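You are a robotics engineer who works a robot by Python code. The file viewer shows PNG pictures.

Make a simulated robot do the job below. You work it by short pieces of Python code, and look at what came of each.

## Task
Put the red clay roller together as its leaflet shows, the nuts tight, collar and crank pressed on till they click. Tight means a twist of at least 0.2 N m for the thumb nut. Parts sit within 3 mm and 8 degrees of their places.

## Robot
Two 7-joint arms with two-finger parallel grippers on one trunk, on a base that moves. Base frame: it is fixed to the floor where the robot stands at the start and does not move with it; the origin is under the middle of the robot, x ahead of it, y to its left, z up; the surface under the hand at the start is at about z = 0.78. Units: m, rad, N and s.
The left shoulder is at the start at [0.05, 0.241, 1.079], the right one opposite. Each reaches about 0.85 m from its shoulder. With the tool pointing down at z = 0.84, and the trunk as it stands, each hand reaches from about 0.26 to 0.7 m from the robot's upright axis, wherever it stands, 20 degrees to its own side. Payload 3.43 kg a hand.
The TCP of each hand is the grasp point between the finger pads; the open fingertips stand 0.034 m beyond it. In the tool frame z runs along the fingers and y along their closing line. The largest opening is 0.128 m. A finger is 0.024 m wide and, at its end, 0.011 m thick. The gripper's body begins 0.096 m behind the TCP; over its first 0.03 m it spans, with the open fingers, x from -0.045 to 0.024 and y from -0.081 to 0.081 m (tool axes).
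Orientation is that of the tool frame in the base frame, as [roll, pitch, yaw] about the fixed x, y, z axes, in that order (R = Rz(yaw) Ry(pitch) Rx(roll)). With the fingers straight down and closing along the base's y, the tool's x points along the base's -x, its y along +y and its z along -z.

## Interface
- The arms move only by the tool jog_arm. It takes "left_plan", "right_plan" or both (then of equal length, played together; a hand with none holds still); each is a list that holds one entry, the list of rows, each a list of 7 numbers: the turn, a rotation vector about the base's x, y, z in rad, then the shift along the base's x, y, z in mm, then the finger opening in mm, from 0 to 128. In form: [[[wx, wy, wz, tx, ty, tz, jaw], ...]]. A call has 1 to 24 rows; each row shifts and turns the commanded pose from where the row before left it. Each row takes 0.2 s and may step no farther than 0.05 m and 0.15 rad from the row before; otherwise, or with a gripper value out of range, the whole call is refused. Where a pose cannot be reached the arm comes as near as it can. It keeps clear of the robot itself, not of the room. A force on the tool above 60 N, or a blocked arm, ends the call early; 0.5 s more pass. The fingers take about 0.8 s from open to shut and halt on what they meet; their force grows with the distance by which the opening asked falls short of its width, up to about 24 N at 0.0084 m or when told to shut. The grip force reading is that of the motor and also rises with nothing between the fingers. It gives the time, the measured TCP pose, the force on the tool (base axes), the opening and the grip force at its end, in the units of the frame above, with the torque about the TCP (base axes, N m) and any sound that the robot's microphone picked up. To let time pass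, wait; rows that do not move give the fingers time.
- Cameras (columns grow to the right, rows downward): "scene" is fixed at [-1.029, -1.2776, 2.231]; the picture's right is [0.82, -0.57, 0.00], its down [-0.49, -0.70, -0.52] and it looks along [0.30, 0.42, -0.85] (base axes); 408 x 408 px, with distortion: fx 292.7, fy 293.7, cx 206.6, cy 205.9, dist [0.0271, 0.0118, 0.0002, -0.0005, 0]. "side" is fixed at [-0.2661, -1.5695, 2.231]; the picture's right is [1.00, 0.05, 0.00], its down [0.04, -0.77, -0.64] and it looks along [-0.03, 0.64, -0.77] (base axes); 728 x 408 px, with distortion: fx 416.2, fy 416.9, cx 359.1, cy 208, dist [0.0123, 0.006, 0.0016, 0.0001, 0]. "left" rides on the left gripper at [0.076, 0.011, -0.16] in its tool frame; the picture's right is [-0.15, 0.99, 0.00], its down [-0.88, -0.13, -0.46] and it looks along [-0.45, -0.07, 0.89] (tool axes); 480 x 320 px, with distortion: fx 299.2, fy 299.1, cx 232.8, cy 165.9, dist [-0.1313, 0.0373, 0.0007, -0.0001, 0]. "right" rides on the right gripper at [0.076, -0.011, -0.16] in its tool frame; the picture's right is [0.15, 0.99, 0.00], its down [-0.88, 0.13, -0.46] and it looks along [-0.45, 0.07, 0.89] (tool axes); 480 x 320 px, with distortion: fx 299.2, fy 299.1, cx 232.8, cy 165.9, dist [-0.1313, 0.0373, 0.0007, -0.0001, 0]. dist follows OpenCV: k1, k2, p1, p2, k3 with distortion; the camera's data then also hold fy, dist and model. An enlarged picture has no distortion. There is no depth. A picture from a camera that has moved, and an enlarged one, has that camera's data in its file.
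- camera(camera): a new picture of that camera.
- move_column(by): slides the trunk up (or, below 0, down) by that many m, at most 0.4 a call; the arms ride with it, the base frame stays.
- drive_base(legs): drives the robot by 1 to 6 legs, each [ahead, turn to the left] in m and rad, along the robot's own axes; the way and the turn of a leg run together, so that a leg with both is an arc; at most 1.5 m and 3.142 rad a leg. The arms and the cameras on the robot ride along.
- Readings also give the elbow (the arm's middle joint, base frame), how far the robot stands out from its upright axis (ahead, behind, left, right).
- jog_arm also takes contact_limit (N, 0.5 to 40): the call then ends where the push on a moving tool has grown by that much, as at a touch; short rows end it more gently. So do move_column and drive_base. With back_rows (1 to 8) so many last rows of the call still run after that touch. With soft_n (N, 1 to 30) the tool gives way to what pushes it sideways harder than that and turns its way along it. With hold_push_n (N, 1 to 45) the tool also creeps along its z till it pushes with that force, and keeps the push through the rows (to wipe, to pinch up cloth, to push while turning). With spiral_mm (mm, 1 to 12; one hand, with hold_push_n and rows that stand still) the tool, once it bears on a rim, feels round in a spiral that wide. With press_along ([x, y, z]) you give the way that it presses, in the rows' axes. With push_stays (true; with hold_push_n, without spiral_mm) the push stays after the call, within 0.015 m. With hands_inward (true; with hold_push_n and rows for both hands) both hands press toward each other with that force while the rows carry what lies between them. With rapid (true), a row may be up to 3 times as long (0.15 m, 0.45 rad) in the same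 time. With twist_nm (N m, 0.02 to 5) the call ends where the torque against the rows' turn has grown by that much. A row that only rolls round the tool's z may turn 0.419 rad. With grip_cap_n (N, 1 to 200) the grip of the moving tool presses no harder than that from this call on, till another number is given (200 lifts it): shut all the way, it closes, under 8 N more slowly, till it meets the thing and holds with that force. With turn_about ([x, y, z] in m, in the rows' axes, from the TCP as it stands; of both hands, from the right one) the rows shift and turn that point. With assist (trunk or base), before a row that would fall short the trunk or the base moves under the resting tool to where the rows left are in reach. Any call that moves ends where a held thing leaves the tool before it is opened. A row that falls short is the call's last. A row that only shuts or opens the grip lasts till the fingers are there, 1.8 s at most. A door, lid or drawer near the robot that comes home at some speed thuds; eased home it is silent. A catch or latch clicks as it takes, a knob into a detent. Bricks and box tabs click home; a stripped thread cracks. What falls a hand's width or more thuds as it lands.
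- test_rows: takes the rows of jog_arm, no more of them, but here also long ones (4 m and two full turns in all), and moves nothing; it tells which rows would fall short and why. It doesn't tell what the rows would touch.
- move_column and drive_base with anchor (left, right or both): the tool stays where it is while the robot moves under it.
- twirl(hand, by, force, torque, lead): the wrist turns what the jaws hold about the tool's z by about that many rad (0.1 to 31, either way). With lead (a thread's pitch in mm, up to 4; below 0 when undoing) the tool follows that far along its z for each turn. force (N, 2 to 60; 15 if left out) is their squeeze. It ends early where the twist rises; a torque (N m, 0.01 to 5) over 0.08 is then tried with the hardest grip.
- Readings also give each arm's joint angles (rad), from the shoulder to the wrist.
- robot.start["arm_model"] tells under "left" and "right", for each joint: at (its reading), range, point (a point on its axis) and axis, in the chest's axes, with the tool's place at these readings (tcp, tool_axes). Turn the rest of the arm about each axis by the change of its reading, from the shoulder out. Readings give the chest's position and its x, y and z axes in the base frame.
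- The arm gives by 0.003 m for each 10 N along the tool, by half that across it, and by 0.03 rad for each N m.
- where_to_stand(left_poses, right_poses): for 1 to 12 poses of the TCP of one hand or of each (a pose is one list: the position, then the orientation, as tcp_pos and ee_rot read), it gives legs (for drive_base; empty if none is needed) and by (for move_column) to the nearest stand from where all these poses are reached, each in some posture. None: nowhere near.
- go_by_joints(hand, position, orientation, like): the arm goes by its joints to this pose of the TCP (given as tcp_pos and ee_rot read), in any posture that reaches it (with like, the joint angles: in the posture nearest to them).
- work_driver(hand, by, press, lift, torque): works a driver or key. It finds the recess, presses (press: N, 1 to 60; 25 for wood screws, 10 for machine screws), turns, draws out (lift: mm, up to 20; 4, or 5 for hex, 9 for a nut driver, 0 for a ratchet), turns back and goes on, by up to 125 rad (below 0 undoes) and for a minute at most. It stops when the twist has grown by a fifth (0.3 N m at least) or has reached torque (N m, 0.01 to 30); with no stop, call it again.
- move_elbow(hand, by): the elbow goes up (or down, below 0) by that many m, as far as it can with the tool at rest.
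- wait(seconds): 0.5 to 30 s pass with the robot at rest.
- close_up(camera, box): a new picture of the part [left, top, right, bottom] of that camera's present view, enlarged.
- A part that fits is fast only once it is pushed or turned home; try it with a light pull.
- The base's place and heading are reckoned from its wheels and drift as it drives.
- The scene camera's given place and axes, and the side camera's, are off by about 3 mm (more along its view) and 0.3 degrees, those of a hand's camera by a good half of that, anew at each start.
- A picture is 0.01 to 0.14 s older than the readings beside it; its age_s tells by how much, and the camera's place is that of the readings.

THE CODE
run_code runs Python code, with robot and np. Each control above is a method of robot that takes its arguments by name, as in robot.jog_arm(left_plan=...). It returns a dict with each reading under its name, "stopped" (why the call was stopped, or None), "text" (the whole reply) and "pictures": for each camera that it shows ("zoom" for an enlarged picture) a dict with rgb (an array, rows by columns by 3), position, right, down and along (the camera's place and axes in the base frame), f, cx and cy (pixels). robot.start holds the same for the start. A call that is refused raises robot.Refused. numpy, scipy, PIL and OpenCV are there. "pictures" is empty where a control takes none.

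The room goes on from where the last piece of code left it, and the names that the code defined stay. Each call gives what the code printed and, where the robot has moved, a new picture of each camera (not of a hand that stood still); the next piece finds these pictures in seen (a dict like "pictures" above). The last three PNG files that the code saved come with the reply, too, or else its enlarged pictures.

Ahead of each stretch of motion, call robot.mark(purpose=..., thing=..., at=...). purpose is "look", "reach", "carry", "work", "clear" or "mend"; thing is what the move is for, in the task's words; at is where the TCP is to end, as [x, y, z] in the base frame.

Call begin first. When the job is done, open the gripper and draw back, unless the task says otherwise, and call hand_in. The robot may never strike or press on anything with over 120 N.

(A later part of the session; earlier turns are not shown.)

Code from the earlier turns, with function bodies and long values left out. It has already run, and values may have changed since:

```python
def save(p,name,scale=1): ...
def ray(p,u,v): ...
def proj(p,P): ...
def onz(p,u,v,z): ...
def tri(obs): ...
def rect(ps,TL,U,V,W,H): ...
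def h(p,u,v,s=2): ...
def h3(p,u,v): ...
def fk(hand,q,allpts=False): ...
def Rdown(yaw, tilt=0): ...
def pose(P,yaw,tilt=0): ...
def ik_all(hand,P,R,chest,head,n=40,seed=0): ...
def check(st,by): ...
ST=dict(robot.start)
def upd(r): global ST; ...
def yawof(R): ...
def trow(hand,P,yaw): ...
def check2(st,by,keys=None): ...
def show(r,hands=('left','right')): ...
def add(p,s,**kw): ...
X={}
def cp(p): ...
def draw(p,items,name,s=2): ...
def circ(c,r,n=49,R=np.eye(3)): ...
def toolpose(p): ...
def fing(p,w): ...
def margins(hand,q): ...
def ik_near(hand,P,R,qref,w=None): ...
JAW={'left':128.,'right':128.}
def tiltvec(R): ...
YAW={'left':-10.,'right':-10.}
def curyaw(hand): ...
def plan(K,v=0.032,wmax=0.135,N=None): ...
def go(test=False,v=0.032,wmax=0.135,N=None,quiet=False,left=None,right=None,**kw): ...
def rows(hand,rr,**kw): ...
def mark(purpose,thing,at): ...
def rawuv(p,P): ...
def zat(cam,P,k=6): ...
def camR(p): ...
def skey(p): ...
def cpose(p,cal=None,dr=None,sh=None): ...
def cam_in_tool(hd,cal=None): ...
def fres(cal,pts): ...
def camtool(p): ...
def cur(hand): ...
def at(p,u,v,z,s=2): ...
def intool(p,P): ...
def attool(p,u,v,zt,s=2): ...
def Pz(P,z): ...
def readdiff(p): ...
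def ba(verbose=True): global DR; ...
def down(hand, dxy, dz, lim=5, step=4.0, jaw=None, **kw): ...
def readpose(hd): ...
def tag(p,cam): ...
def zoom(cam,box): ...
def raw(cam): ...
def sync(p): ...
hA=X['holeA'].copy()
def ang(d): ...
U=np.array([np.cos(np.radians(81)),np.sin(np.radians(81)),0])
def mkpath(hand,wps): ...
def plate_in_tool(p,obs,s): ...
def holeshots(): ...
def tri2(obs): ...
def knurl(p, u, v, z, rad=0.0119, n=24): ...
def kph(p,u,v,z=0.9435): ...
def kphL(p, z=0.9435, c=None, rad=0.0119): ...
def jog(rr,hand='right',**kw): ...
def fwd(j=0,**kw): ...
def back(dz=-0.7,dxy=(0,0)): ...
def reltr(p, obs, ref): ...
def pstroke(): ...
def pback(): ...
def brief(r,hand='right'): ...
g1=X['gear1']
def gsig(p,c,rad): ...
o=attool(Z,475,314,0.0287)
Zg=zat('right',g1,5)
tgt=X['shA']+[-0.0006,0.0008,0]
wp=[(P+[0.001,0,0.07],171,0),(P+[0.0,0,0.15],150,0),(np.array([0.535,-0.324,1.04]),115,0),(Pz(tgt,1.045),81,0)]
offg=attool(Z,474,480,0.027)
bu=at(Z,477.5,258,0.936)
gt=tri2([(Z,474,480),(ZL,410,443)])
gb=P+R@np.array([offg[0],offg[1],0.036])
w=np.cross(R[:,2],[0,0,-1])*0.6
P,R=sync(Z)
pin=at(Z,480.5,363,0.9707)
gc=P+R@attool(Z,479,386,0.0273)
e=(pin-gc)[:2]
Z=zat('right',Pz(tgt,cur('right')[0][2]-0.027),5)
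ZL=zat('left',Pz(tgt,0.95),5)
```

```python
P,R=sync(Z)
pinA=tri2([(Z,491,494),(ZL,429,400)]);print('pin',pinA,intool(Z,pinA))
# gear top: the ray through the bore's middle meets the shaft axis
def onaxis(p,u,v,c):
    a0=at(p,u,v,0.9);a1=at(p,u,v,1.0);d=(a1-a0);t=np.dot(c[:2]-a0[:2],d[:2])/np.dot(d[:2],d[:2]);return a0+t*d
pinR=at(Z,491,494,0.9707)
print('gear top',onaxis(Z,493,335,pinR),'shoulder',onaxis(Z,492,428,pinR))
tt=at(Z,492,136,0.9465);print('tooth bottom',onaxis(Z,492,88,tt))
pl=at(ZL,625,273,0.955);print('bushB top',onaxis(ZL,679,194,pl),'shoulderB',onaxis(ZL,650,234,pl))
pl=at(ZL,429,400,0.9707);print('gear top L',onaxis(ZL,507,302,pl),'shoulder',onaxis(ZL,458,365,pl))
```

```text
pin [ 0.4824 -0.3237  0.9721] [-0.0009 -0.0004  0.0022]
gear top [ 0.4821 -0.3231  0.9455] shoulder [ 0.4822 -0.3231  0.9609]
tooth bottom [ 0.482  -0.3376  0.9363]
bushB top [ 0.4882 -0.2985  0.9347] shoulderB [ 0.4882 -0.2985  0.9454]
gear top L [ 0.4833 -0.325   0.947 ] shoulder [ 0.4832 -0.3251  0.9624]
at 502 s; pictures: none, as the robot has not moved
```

```python
mark('clear','first gear',P+[0,0,0.045])
r=jog([[0,0,0,0,0,0,36]])
Zb=zat('right',Pz(tgt,0.9465),5);save(Zb,'c.png',2)
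P,R=sync(Zb);YAW['right']=81
co=X['collar']
mark('reach','collar',Pz(co,0.827))
wp=[(P+[0,0,0.045],81,36),(np.array([0.505,-0.375,1.025]),81,34),(np.array([0.60,-0.56,0.94]),81,30),(Pz(co,0.88),81,30)]
if go(right=wp,test=True):
    go(right=wp)
    jog([[0,0,0,0,0,-13,30],[0,0,0,0,0,-9,30],[0,0,0,0,0,-5,30]])
Z=zat('right',co,6);save(Z,'a.png',2);print(camtool(Z)[0])
ZL=zat('left',Pz(hA,0.945),5);save(ZL,'b.png',2)
```

```text
503.2 None [ 0.4812 -0.3246  0.974 ] yaw 81.0 F [0.1, -0.3, -0.6] T [0.0, -0.02, -0.02] w 0.0367 g 0.1 q7 -0.094 []
15 rows: every row is in reach
t 506.6 stopped None
right [ 0.6153 -0.5922  0.8786] yaw 81.16 z [ 0.0016 -0.0002 -1.    ] F [0.2, 0.3, 0.4] T [-0.03, -0.02, -0.02] w 0.0304 g 0.1 q [1.318, 0.923, -1.47, 1.379, 1.44, -1.44, -1.134]
  > right joints allow a turn about the tool's z of: [4.189, -1.745]
507.5 None [ 0.6156 -0.5918  0.8517] yaw 81.2 F [0.9, -0.2, -0.2] T [-0.01, 0.0, 0.01] w 0.0304 g 0.0 q7 -1.14 []
[ 0.6163 -0.5904  0.8526]
at 508 s; pictures: scene, right, side, c.png, a.png, b.png
```

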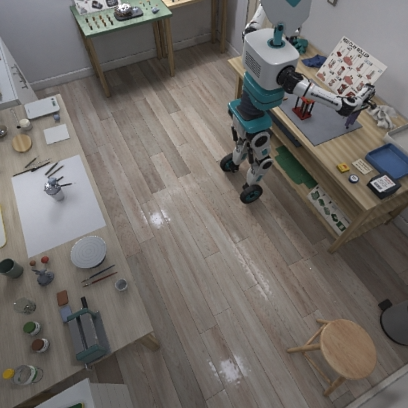

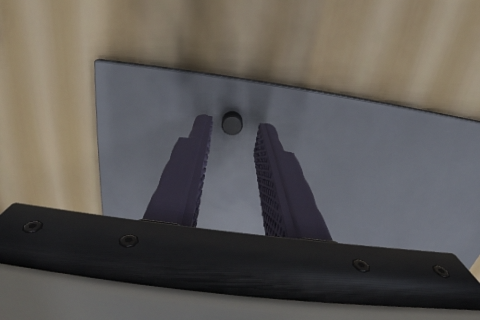

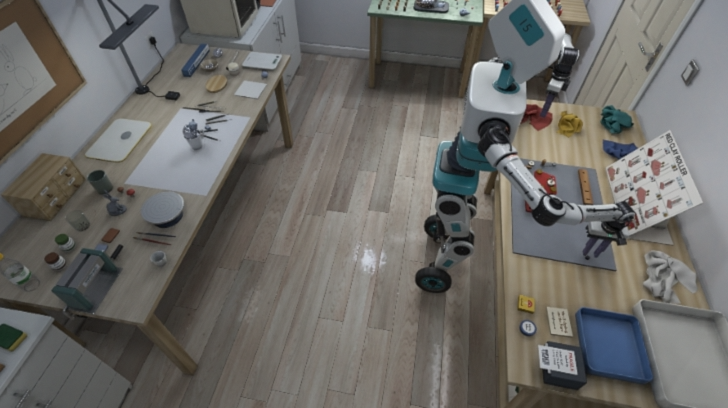

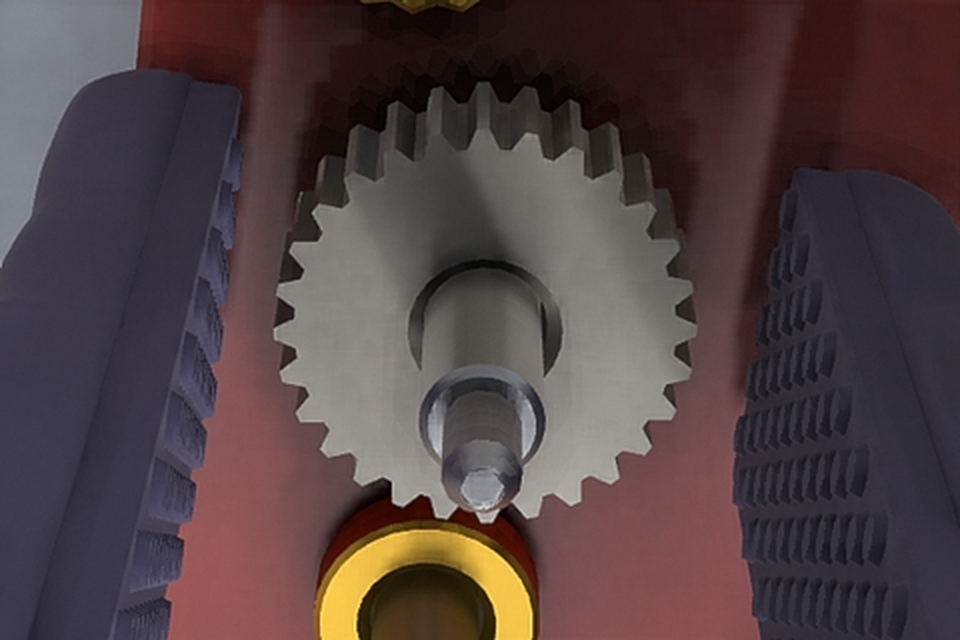

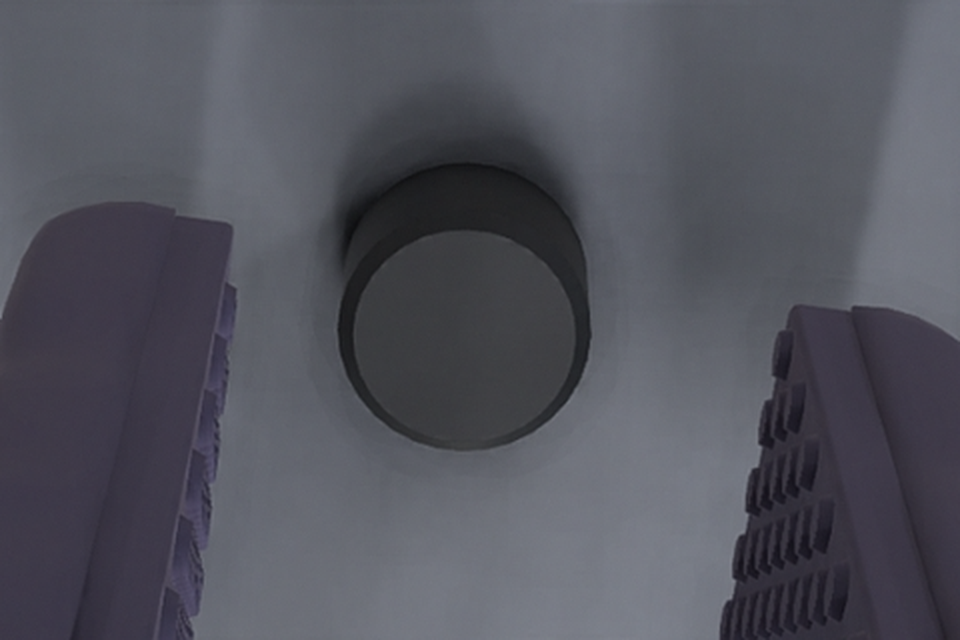

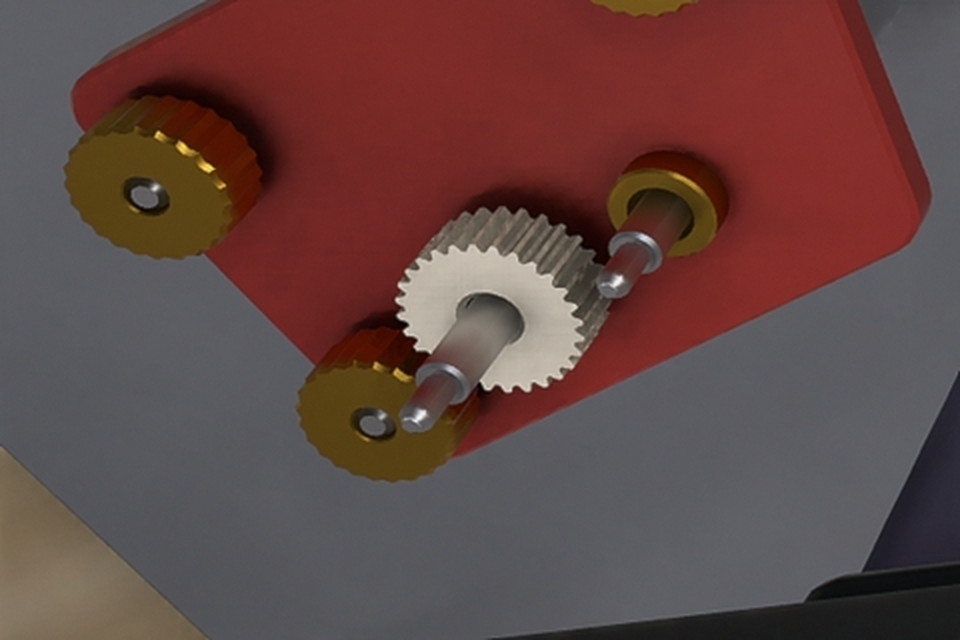

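```python
P,R=sync(Z)
c=at(Z,464,337,0.7997);print(c,'OD',np.linalg.norm(at(Z,338,332,0.7987)-at(Z,591,332,0.7987)),'top dia',np.linalg.norm(at(Z,353,337,0.7997)-at(Z,575,337,0.7997)))
near=at(Z,465,163,0.7897);print('near bottom edge',near,np.linalg.norm((near-c)[:2]))
e=(c-(P+R[:,2]*0.053))[:2];print(e,R[:,2]);e*=0.8;dz=P[2]-0.828
r=jog([[0,0,0,e[0]*500,e[1]*500,-dz*400,29],[0,0,0,e[0]*500,e[1]*500,-dz*400,28],[0,0,0,0,0,-dz*200,26]])
Z=zat('right',co,6);P,R=sync(Z);save(Z,'a.png',2);print(P,intool(Z,c))
```

```text
[ 0.6176 -0.5911  0.7997] OD 0.015990674154697876 top dia 0.013974903637720686
near bottom edge [ 0.6176 -0.5993  0.7897] 0.008250710167923593
[ 0.0012 -0.0007] [ 0.0031  0.     -1.    ]
508.7 None [ 0.617  -0.5908  0.8284] yaw 81.2 F [0.0, 0.1, 0.3] T [0.03, 0.01, 0.01] w 0.0257 g 0.1 q7 -1.155 []
[ 0.6174 -0.5904  0.8277] [ 0.0007 -0.0003  0.028 ]
at 509 s; pictures: scene, right, side, a.png
```

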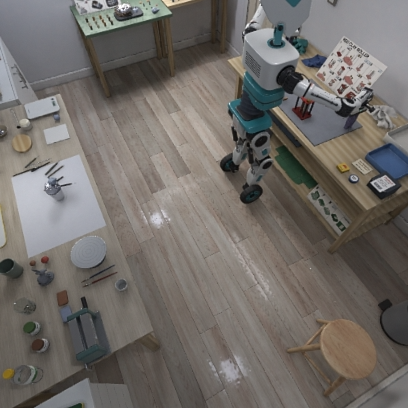

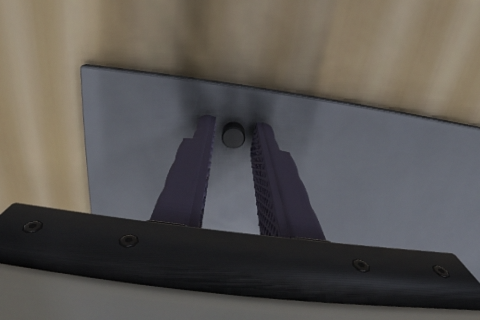

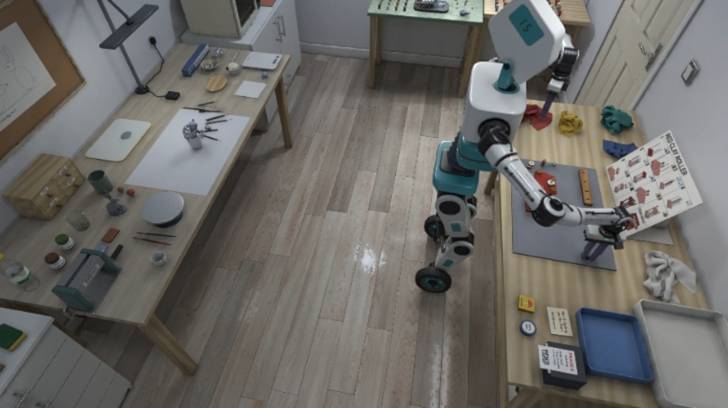

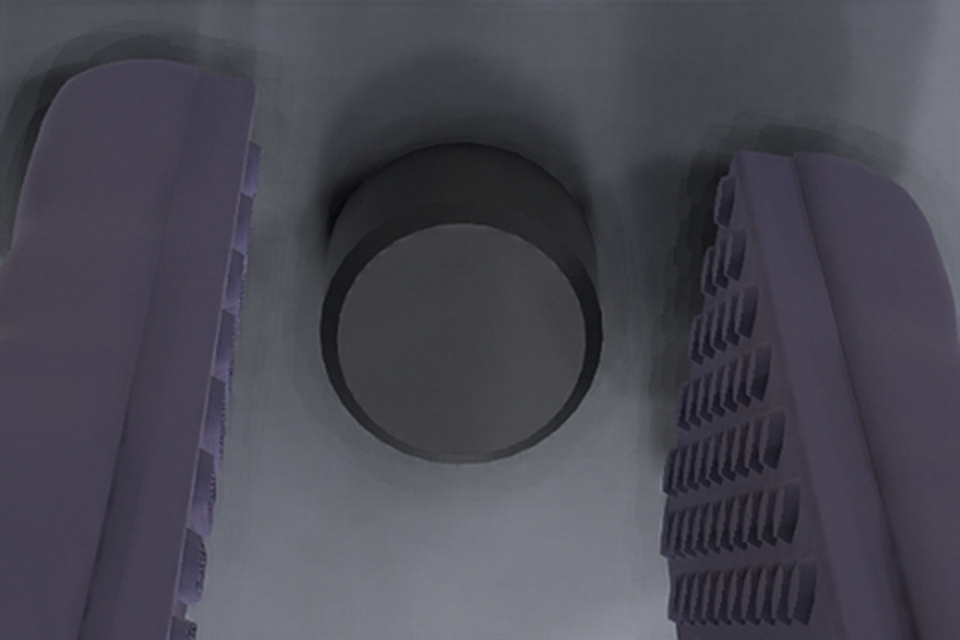

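```python
r=jog([[0,0,0,0,0,0,0]])
Zc=zat('right',co,6);P,R=sync(Zc);save(Zc,'c.png',2);print(P);Pc=P.copy()
wait_p=np.array([0.60,-0.565,0.96])
mark('carry','collar',wait_p)
go(right=[(P+[0,0,0.04],81,0),(wait_p,81,0)],quiet=True);brief(ST)
ZL0=zat('left',X['gear2'],5);PL,RL=sync(ZL0);YAW['left']=yawof(RL);print(PL,YAW)
g2=X['gear2']
mark('reach','second gear',Pz(g2,0.826))
wp=[(np.array([0.495,-0.052,0.99]),-5,42),(Pz(g2,0.885),10,42)]
if go(left=wp,test=True):
    go(left=wp)
    jog([[0,0,0,0,0,-12,42],[0,0,0,0,0,-9,42],[0,0,0,0,0,-5,42]],'left')
Z=zat('left',g2,4);save(Z,'a.png',2);print(camtool(Z)[0])
```

```text
509.5 None [ 0.617  -0.5909  0.8283] yaw 81.1 F [0.3, -0.1, -1.4] T [0.0, -0.04, -0.01] w 0.0154 g 24.1 q7 -1.155 []
[ 0.6173 -0.5905  0.8277]
511.2 None [ 0.6011 -0.5684  0.9604] yaw 81.1 F [-0.4, -0.7, 1.3] T [-0.01, 0.0, -0.02] w 0.0154 g 24.0 q7 -1.023 []
[ 0.4689 -0.0431  1.1206] {'left': np.float64(-27.94663165813831), 'right': np.float64(81.0)}
10 rows: every row is in reach
t 513.6 stopped None
left [ 0.5023 -0.0565  0.8841] yaw 10.35 z [-0.0013  0.0014 -1.    ] F [-0.1, 0.1, 0.1] T [0.05, 0.02, 0.02] w 0.0418 g 0.1 q [1.377, 0.764, -1.681, 2.253, -1.831, 1.473, -1.278]
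  > left joints allow a turn about the tool's z of: [1.745, -4.363]
514.7 None [ 0.5005 -0.0545  0.8599] yaw 10.1 F [0.1, -0.1, -0.6] T [0.03, 0.02, -0.01] w 0.0418 g 0.1 q7 -1.278 []
[ 0.501  -0.0542  0.8594]
at 515 s; pictures: scene, right, left, side, c.png, a.png
```

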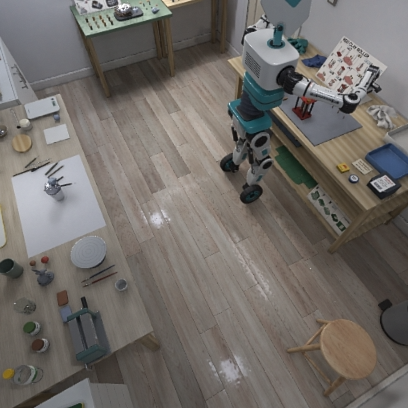

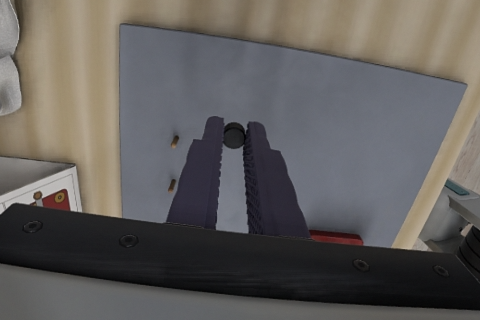

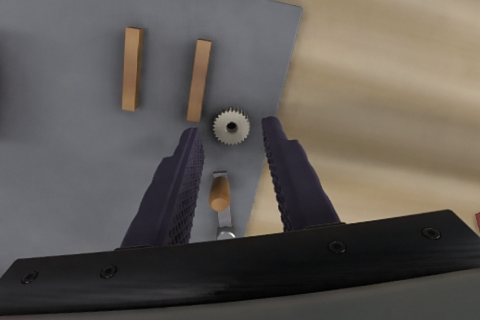

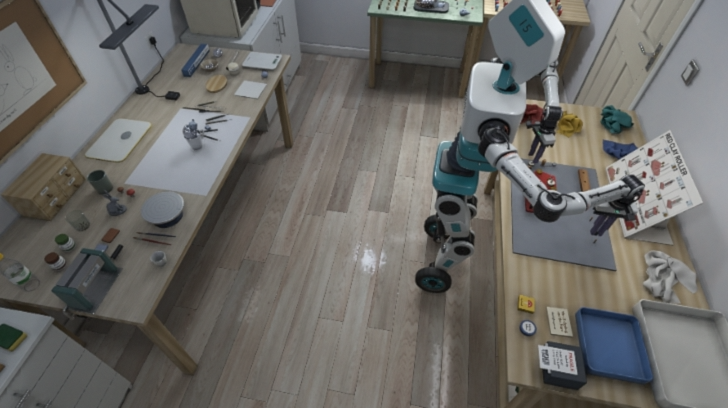

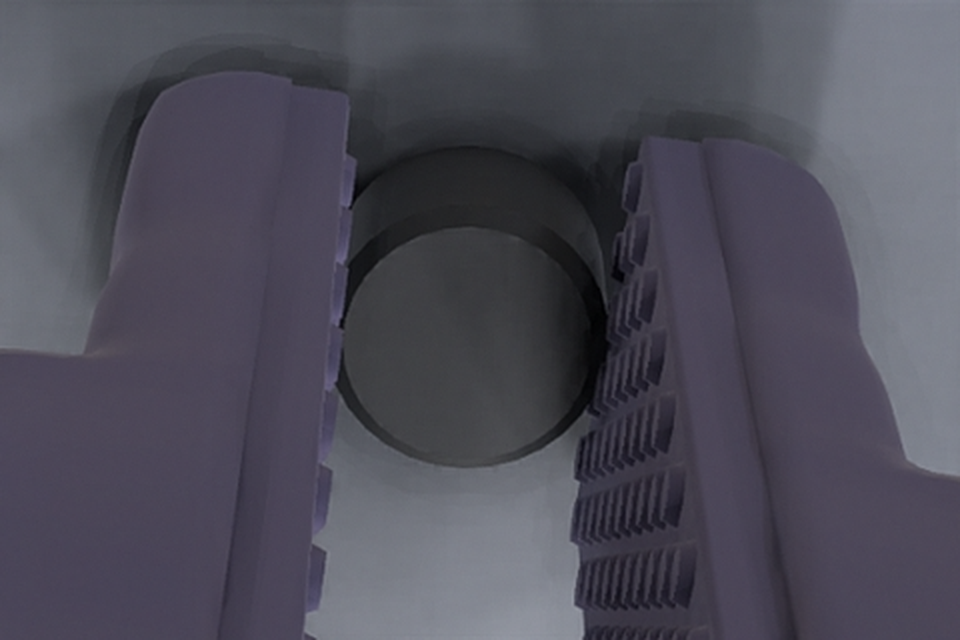

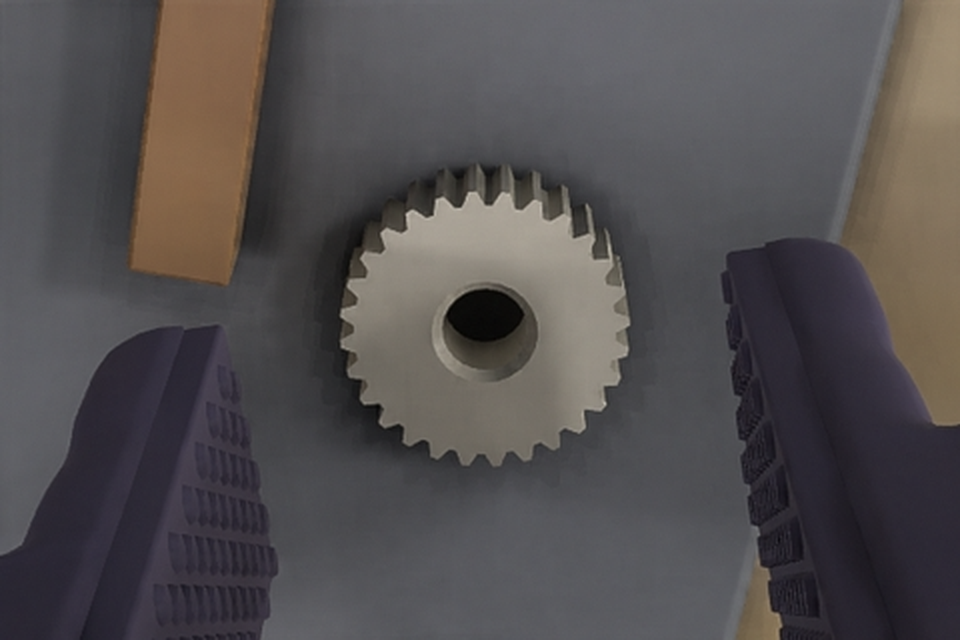

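```python
P,R=sync(Z)
c=at(Z,485,331,0.7987);print(c)
for zz in(0.80,0.81):
    print(zz,[np.round(at(Z,u,v,zz)-c,4) for u,v in((230,286),(130,269),(272,0))])
Zk=zat('left',(X['hub']+X['knob'])/2-[0.012,0,0.01],3.5);save(Zk,'b.png',2)
Zall=zat('left',c,2)
def foot(c,yaw,jaw,z,sg):
    Rt=Rdown(yaw);return np.array([c*[1,1,0]+[0,0,z]+Rt@np.array([x,sg*y,0]) for x,y in((-.012,jaw/2e3),(.012,jaw/2e3),(.012,jaw/2e3+.011),(-.012,jaw/2e3+.011),(-.012,jaw/2e3))])
draw(Zall,[(foot(c,50,37,0.80,1),(0,255,0)),(foot(c,50,37,0.80,-1),(0,255,0))],'a.png',2);
```

```text
[ 0.5029 -0.0549  0.7987]
0.8 [array([-0.0043, -0.0249,  0.0013]), array([-0.0058, -0.0345,  0.0013]), array([-0.0319, -0.0205,  0.0013])]
0.81 [array([-0.0077, -0.0238,  0.0113]), array([-0.0091, -0.033 ,  0.0113]), array([-0.0341, -0.0196,  0.0113])]
at 515 s; pictures: b.png, a.png
```

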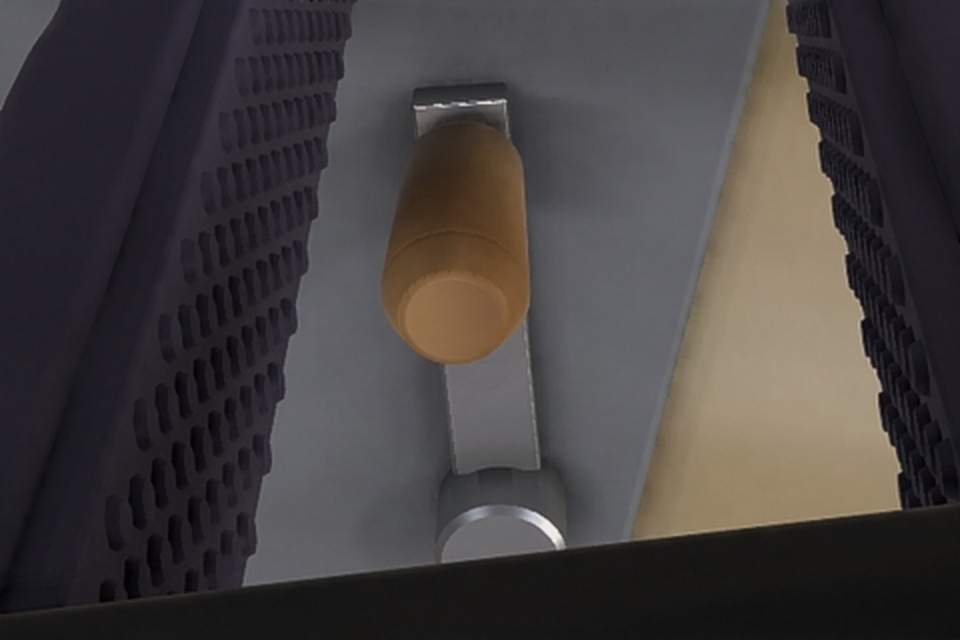

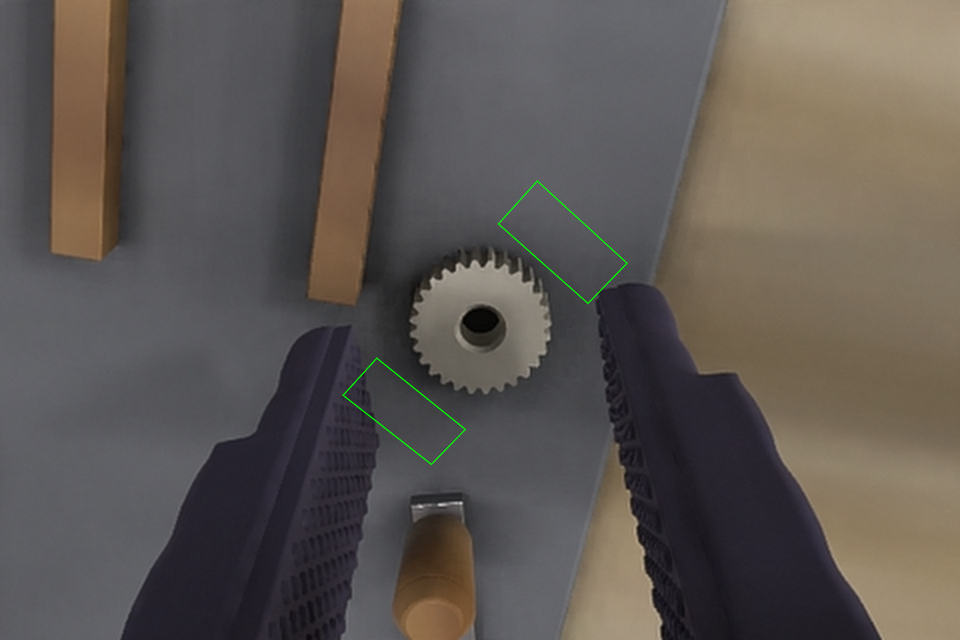

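```python
e=(c-(P+R[:,2]*0.06))[:2]*0.8;print(e,R[:,2]);dz=(P[2]-0.8265)*1000
zs=np.array([1.5,2.5,3.5,5.5,7.5,8,4.5]);zs=zs/zs.sum()*dz
rr=[[0,0,0.126*(i<5),e[0]*200*(i<5),e[1]*200*(i<5),-zs[i],[41,40,39,38,37,37,37][i]] for i in range(7)]
r=jog(rr,'left')
Z=zat('left',g2,5);P,R=sync(Z);save(Z,'a.png',2);print(P,intool(Z,c))
```

```text
[ 0.0016 -0.0006] [-0.0009  0.0004 -1.    ]
516.7 None [ 0.5039 -0.0546  0.8265] yaw 46.3 F [-0.3, 1.8, 0.6] T [0.02, -0.03, -0.02] w 0.0372 g 0.0 q7 -0.684 []
[ 0.5041 -0.0547  0.8257] [0.001  0.0008 0.027 ]
at 517 s; pictures: scene, left, side, a.png
```

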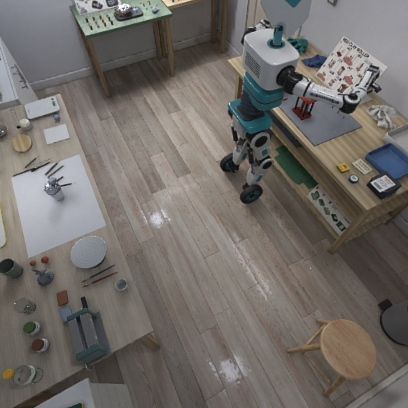

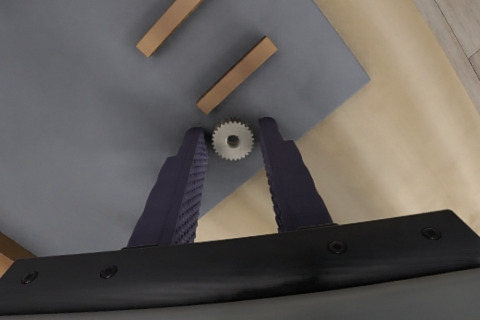

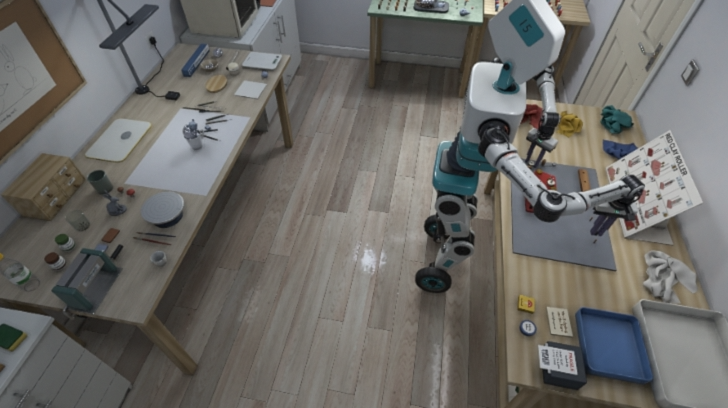

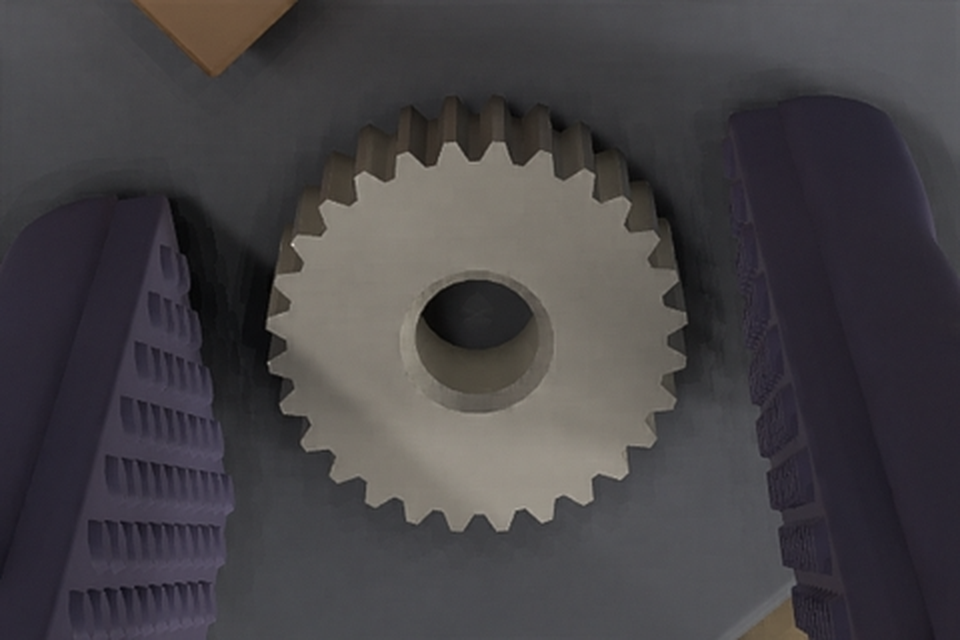

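```python
r=jog([[0,0,0,0,0,0,0]],'left')
Zg=zat('left',g2,5);P,R=sync(Zg);save(Zg,'a.png',2);print(P);Pg=P.copy()
def gph(p,c,a0,wid=0.7,rad=0.0135):
    th,sig=gsig(p,c,rad);k=26
    s_=sig-np.convolve(np.r_[sig[-13:],sig,sig[:12]],np.ones(26)/26,'valid')
    wgt=np.exp(-((np.angle(np.exp(1j*(th-np.radians(a0)))))/wid)**2);f=np.sum(wgt*s_*np.exp(28j*th))
    return round(np.degrees(np.angle(f))/28%(360/28),2),round(abs(f))
cA=at(Zb,485,330,0.9465)
print('gear A',[gph(Zb,cA,a,0.4) for a in(20,140,-40,200)])
cg=at(Z,476,340,0.7987);print('gear B before grip',[gph(Z,cg,a) for a in(46,226)],yawof(camtool(Z)[1]))
```

```text
517.3 None [ 0.5039 -0.0546  0.8265] yaw 46.3 F [-0.3, -0.9, -0.9] T [-0.01, 0.03, 0.0] w 0.0253 g 24.4 q7 -0.684 []
[ 0.5041 -0.0547  0.8257]
gear A [(np.float64(0.4), 2155), (np.float64(12.13), 1909), (np.float64(0.32), 1755), (np.float64(12.27), 1463)]
gear B before grip [(np.float64(6.54), 2892), (np.float64(6.56), 3154)] 46.28620119123455
at 517 s; pictures: scene, left, side, a.png
```

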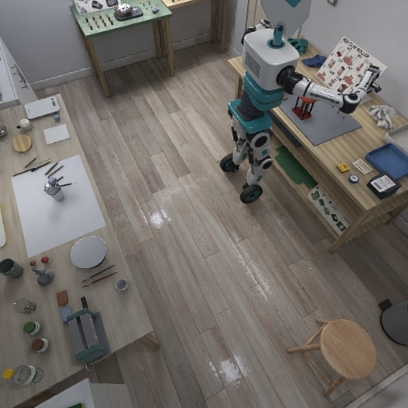

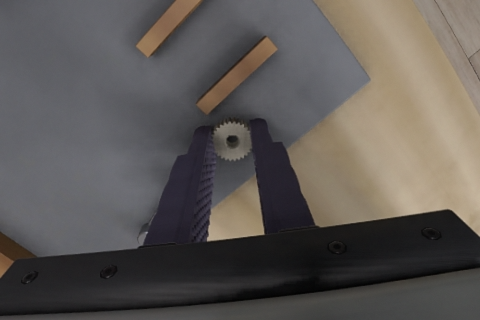

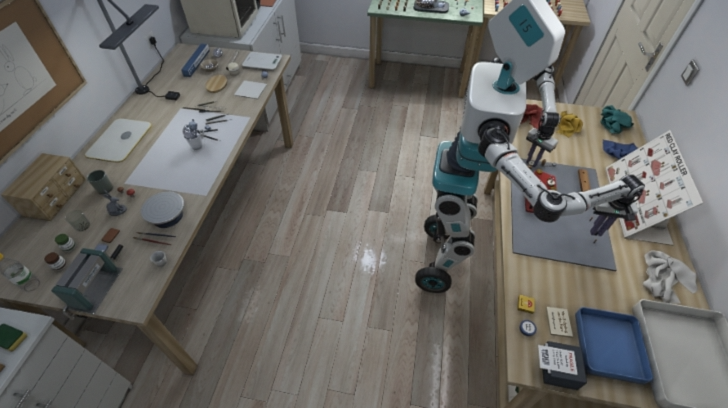

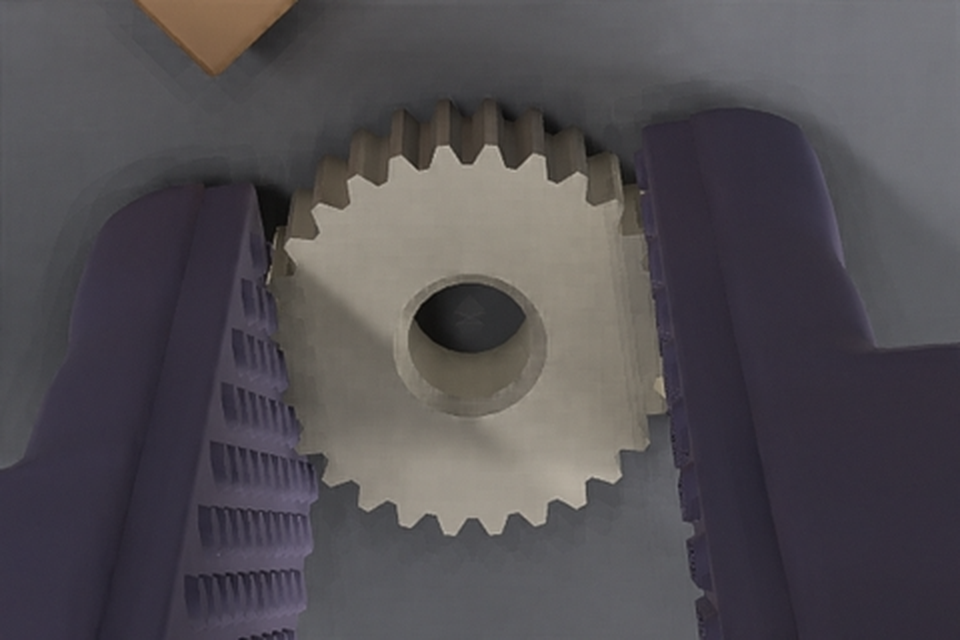

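```python
print(gph(Zg,at(Zg,469.5,344,0.7987),46))
YAW['left']=yawof(R);JAW['left']=0
tgt=X['shB']+[-0.0005,0.0003,0]
mark('carry','second gear',Pz(tgt,0.973))
wp=[(P+[0,0,0.06],47,0),(np.array([0.498,-0.12,0.985]),60,0),(np.array([0.49,-0.25,1.04]),76,0),(Pz(tgt,1.036),79.2,0)]
if go(left=wp,test=True):
    go(left=wp)
    jog([[0,0,0,0,0,-10,0],[0,0,0,0,0,-7,0],[0,0,0,0,0,-4,0]],'left')
Z=zat('left',Pz(tgt,0.96),4);save(Z,'a.png',2);print(camtool(Z)[0])
```

```text
(np.float64(6.43), 3014)
14 rows: every row is in reach
t 520.4 stopped None
left [ 0.4873 -0.2967  1.035 ] yaw 79.16 z [-0.0043 -0.0033 -1.    ] F [0.6, -0.5, 0.2] T [0.02, 0.04, 0.01] w 0.0253 g 24.4 q [1.639, -0.059, -1.424, 1.602, -1.494, 1.707, 0.084]
  > left joints allow a turn about the tool's z of: [2.967, -2.967]
521.5 None [ 0.4874 -0.2975  1.0152] yaw 79.2 F [0.0, -0.1, 0.7] T [0.01, 0.02, 0.0] w 0.0253 g 23.6 q7 0.084 []
[ 0.4884 -0.2976  1.015 ]
at 521 s; pictures: scene, left, side, a.png
```

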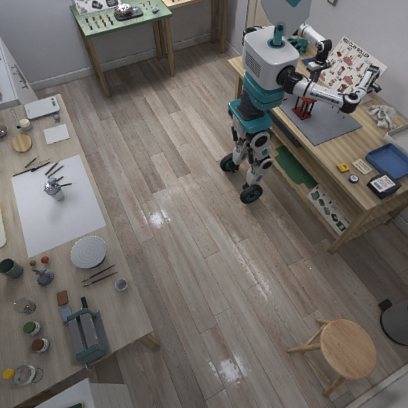

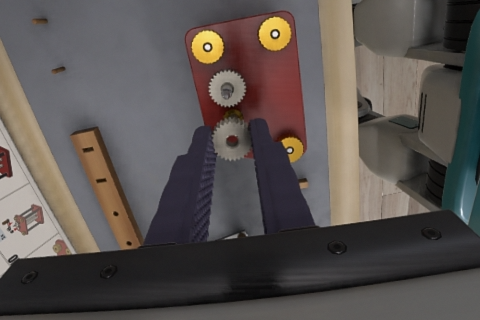

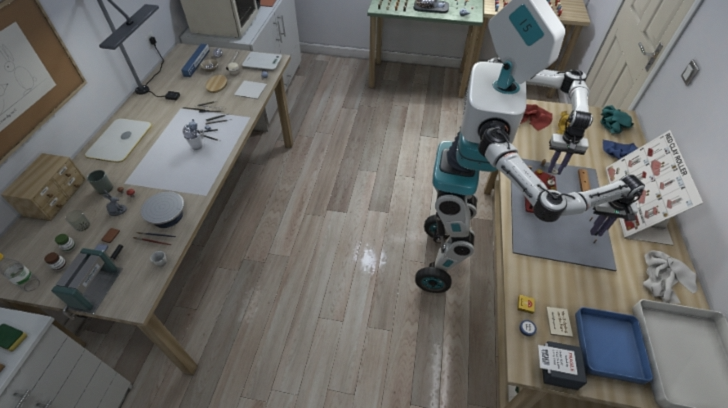

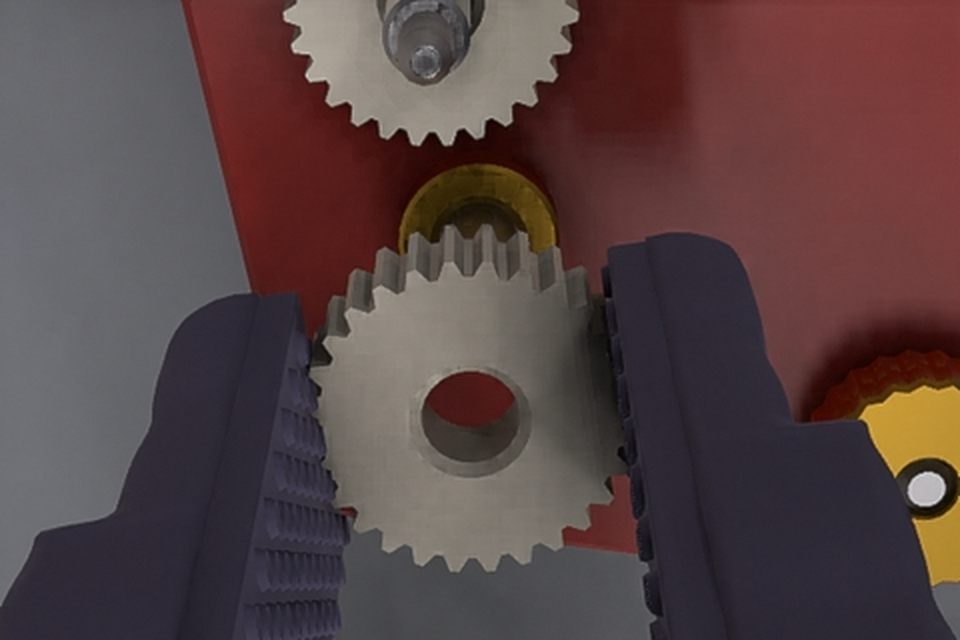

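```python
P,R=sync(Z)
offg=attool(Z,470,419,0.027);print(offg)
bu=at(Z,478.5,241,0.9358);pa=at(Z,424,62,0.9707);print(bu,pa,np.linalg.norm((bu-pa)[:2]))
gb=P+R@np.array([offg[0],offg[1],0.036]);print(gb,bu-gb,R[:,2])
w=np.cross(R[:,2],[0,0,-1])*0.5
e=(bu-gb-np.cross(w,R[:,2]*0.036))[:2]*0.7
r=jog([[*(w*0.5),e[0]*500,e[1]*500,-8,0],[*(w*0.5),e[0]*500,e[1]*500,-7,0],[0,0,0,0,0,-4,0]],'left')
r=down('left',np.zeros(2),0.010,lim=4,step=2.5)
Z=zat('left',Pz(tgt,0.955),5);save(Z,'a.png',2);print(camtool(Z)[0])
```

```text
[ 0.0006 -0.0001  0.027 ]
[ 0.4877 -0.297   0.9358] [ 0.4832 -0.3244  0.9707] 0.027815046323834688
[ 0.4882 -0.2983  0.979 ] [-0.0005  0.0014 -0.0432] [-0.0042 -0.0039 -1.    ]
522.5 None [ 0.488  -0.2952  0.9964] yaw 79.0 F [0.7, -0.7, 0.4] T [-0.01, -0.02, 0.03] w 0.0253 g 23.7 q7 0.091 []
t 523.7 stopped None
left [ 0.4876 -0.2959  0.9869] yaw 78.99 z [ 0.0018  0.0007 -1.    ] F [-0.4, -0.4, 0.2] T [-0.02, 0.03, 0.01] w 0.0253 g 23.8 q [1.564, -0.051, -1.51, 1.63, -1.574, 1.635, 0.093]
  > left joints allow a turn about the tool's z of: [2.967, -2.793]
cam pose [ 0.4872 -0.2958  0.9863]
[ 0.4872 -0.2958  0.9863]
at 524 s; pictures: scene, left, side, a.png
```

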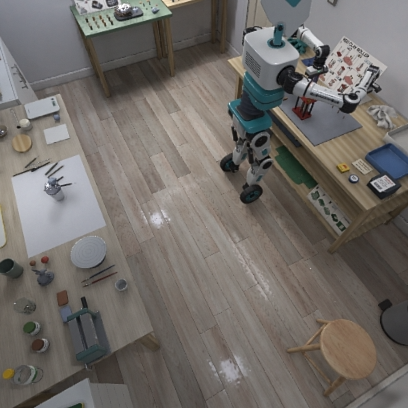

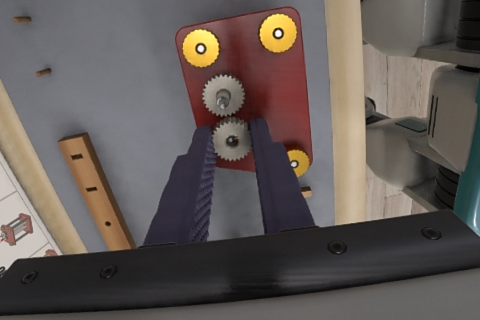

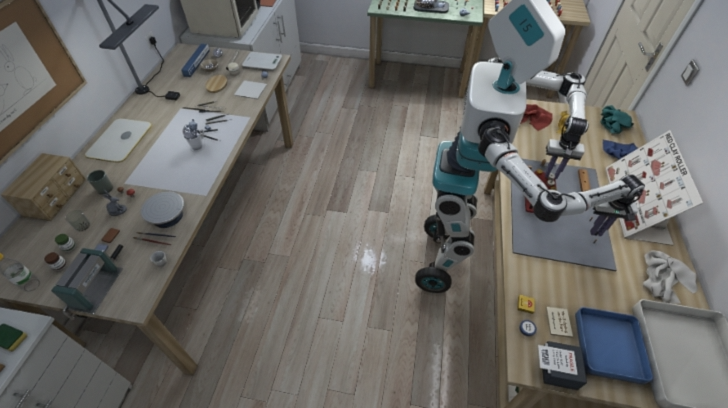

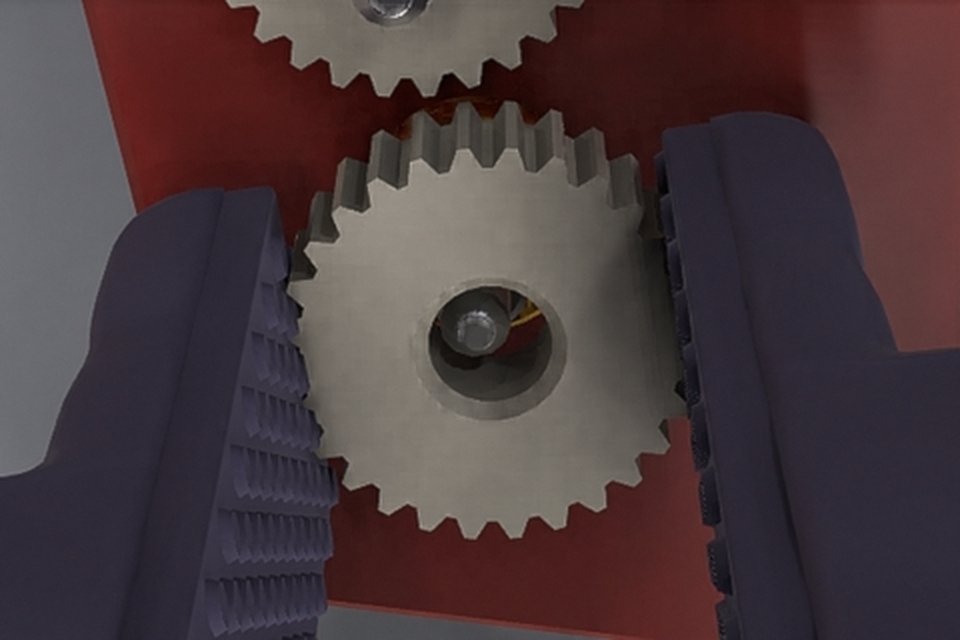

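```python
P,R=sync(Z)
pin=at(Z,475,330,0.955);gc=P+R@attool(Z,491,348,0.027);e=(pin-gc)[:2];print(e,pin)
r=jog([[0,0,0,e[0]*850,e[1]*850,-1,0]],'left')
r=down('left',np.zeros(2),P[2]-0.001-0.968,lim=5,step=2.2)
Z=zat('left',Pz(tgt,0.9465)-0.008*np.r_[U[:2],0],4);save(Z,'a.png',2);print(camtool(Z)[0])
```

```text
[0.0012 0.0001] [ 0.4883 -0.2961  0.955 ]
524.3 None [ 0.4868 -0.2964  0.9853] yaw 79.0 F [-0.2, -0.1, -0.2] T [0.01, -0.04, -0.01] w 0.0253 g 24.2 q7 0.093 []
t 526.4 stopped stopped in row 8 (left hand): the force on the tool changed by as much as was asked; the commanded pose now lies on the row's line, as far along as the tool got
left [ 0.489  -0.2955  0.9736] yaw 79.10 z [ 0.0018  0.0007 -1.    ] F [0.0, 0.8, -0.1] T [0.01, 0.02, 0.02] w 0.0253 g 24.3 q [1.545, -0.051, -1.531, 1.627, -1.595, 1.616, 0.089]
  > left joints allow a turn about the tool's z of: [2.967, -2.967]
  > stopped in row 8 (left hand): the force on the tool changed by as much as was asked; the commanded pose now lies on the row's line, as far along as the tool got
cam pose [ 0.4887 -0.2955  0.973 ]
[ 0.4887 -0.2955  0.973 ]
at 526 s; pictures: scene, left, side, a.png
```

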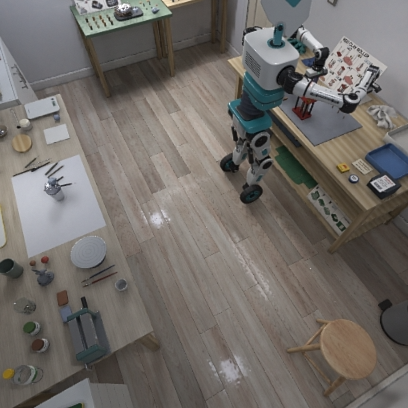

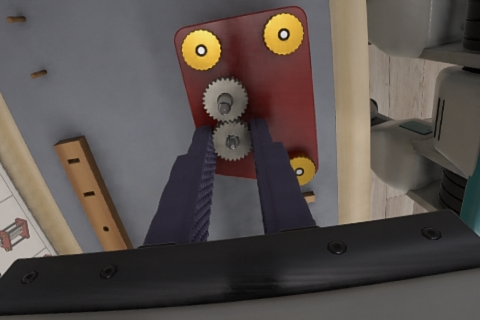

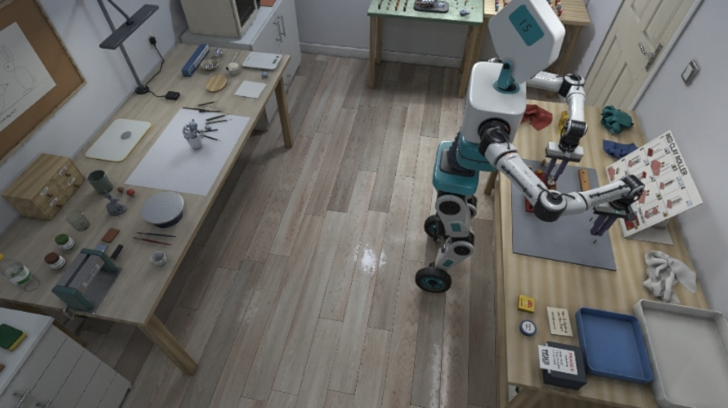

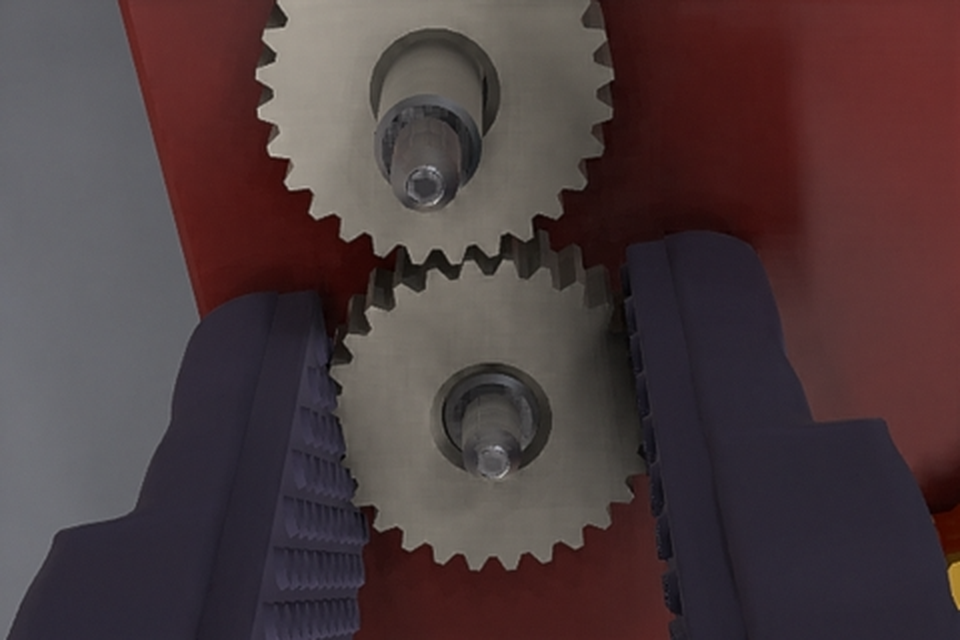

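```python
P,R=sync(Z)
mark('clear','second gear',P+[0,0,0.045])
r=jog([[0,0,0,0,0,0,35]],'left')
Zb=zat('left',Pz(tgt,0.9465)-0.008*np.r_[U[:2],0],4);save(Zb,'c.png',2)
P,R=sync(Zb);YAW['left']=yawof(R)
hub=X['hub']
mark('reach','crank',Pz(hub,0.827))
wp=[(P+[0.001,0.003,0.042],79,35),(np.array([0.515,-0.24,1.02]),62,33),(np.array([0.597,-0.085,0.95]),14,30),(Pz(hub,0.885),6,30)]
if go(left=wp,test=True):
    go(left=wp)
    jog([[0,0,0,0,0,-12,30],[0,0,0,0,0,-9,30],[0,0,0,0,0,-5,30]],'left')
Z=zat('left',(hub*0.6+X['knob']*0.4),2.4);save(Z,'a.png',2);print(camtool(Z)[0])
Zh=zat('left',hub,6);save(Zh,'b.png',2)
```

```text
527.2 None [ 0.4889 -0.2955  0.9736] yaw 79.0 F [0.7, -0.7, 0.0] T [-0.01, -0.02, 0.0] w 0.035 g 0.1 q7 0.089 []
14 rows: every row is in reach
t 530.5 stopped None
left [ 0.6102 -0.0569  0.8851] yaw 5.88 z [-0.007  -0.0001 -1.    ] F [0.5, -0.2, 0.1] T [0.0, 0.02, -0.01] w 0.0301 g 0.1 q [1.347, 0.717, -1.564, 1.874, -1.768, 1.489, -1.7]
  > left joints allow a turn about the tool's z of: [1.222, -4.712]
531.6 None [ 0.6098 -0.056   0.8579] yaw 5.9 F [0.7, -0.5, 1.0] T [0.01, 0.0, -0.02] w 0.0301 g 0.1 q7 -1.707 []
[ 0.6101 -0.057   0.858 ]
at 532 s; pictures: scene, left, side, c.png, a.png, b.png
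```

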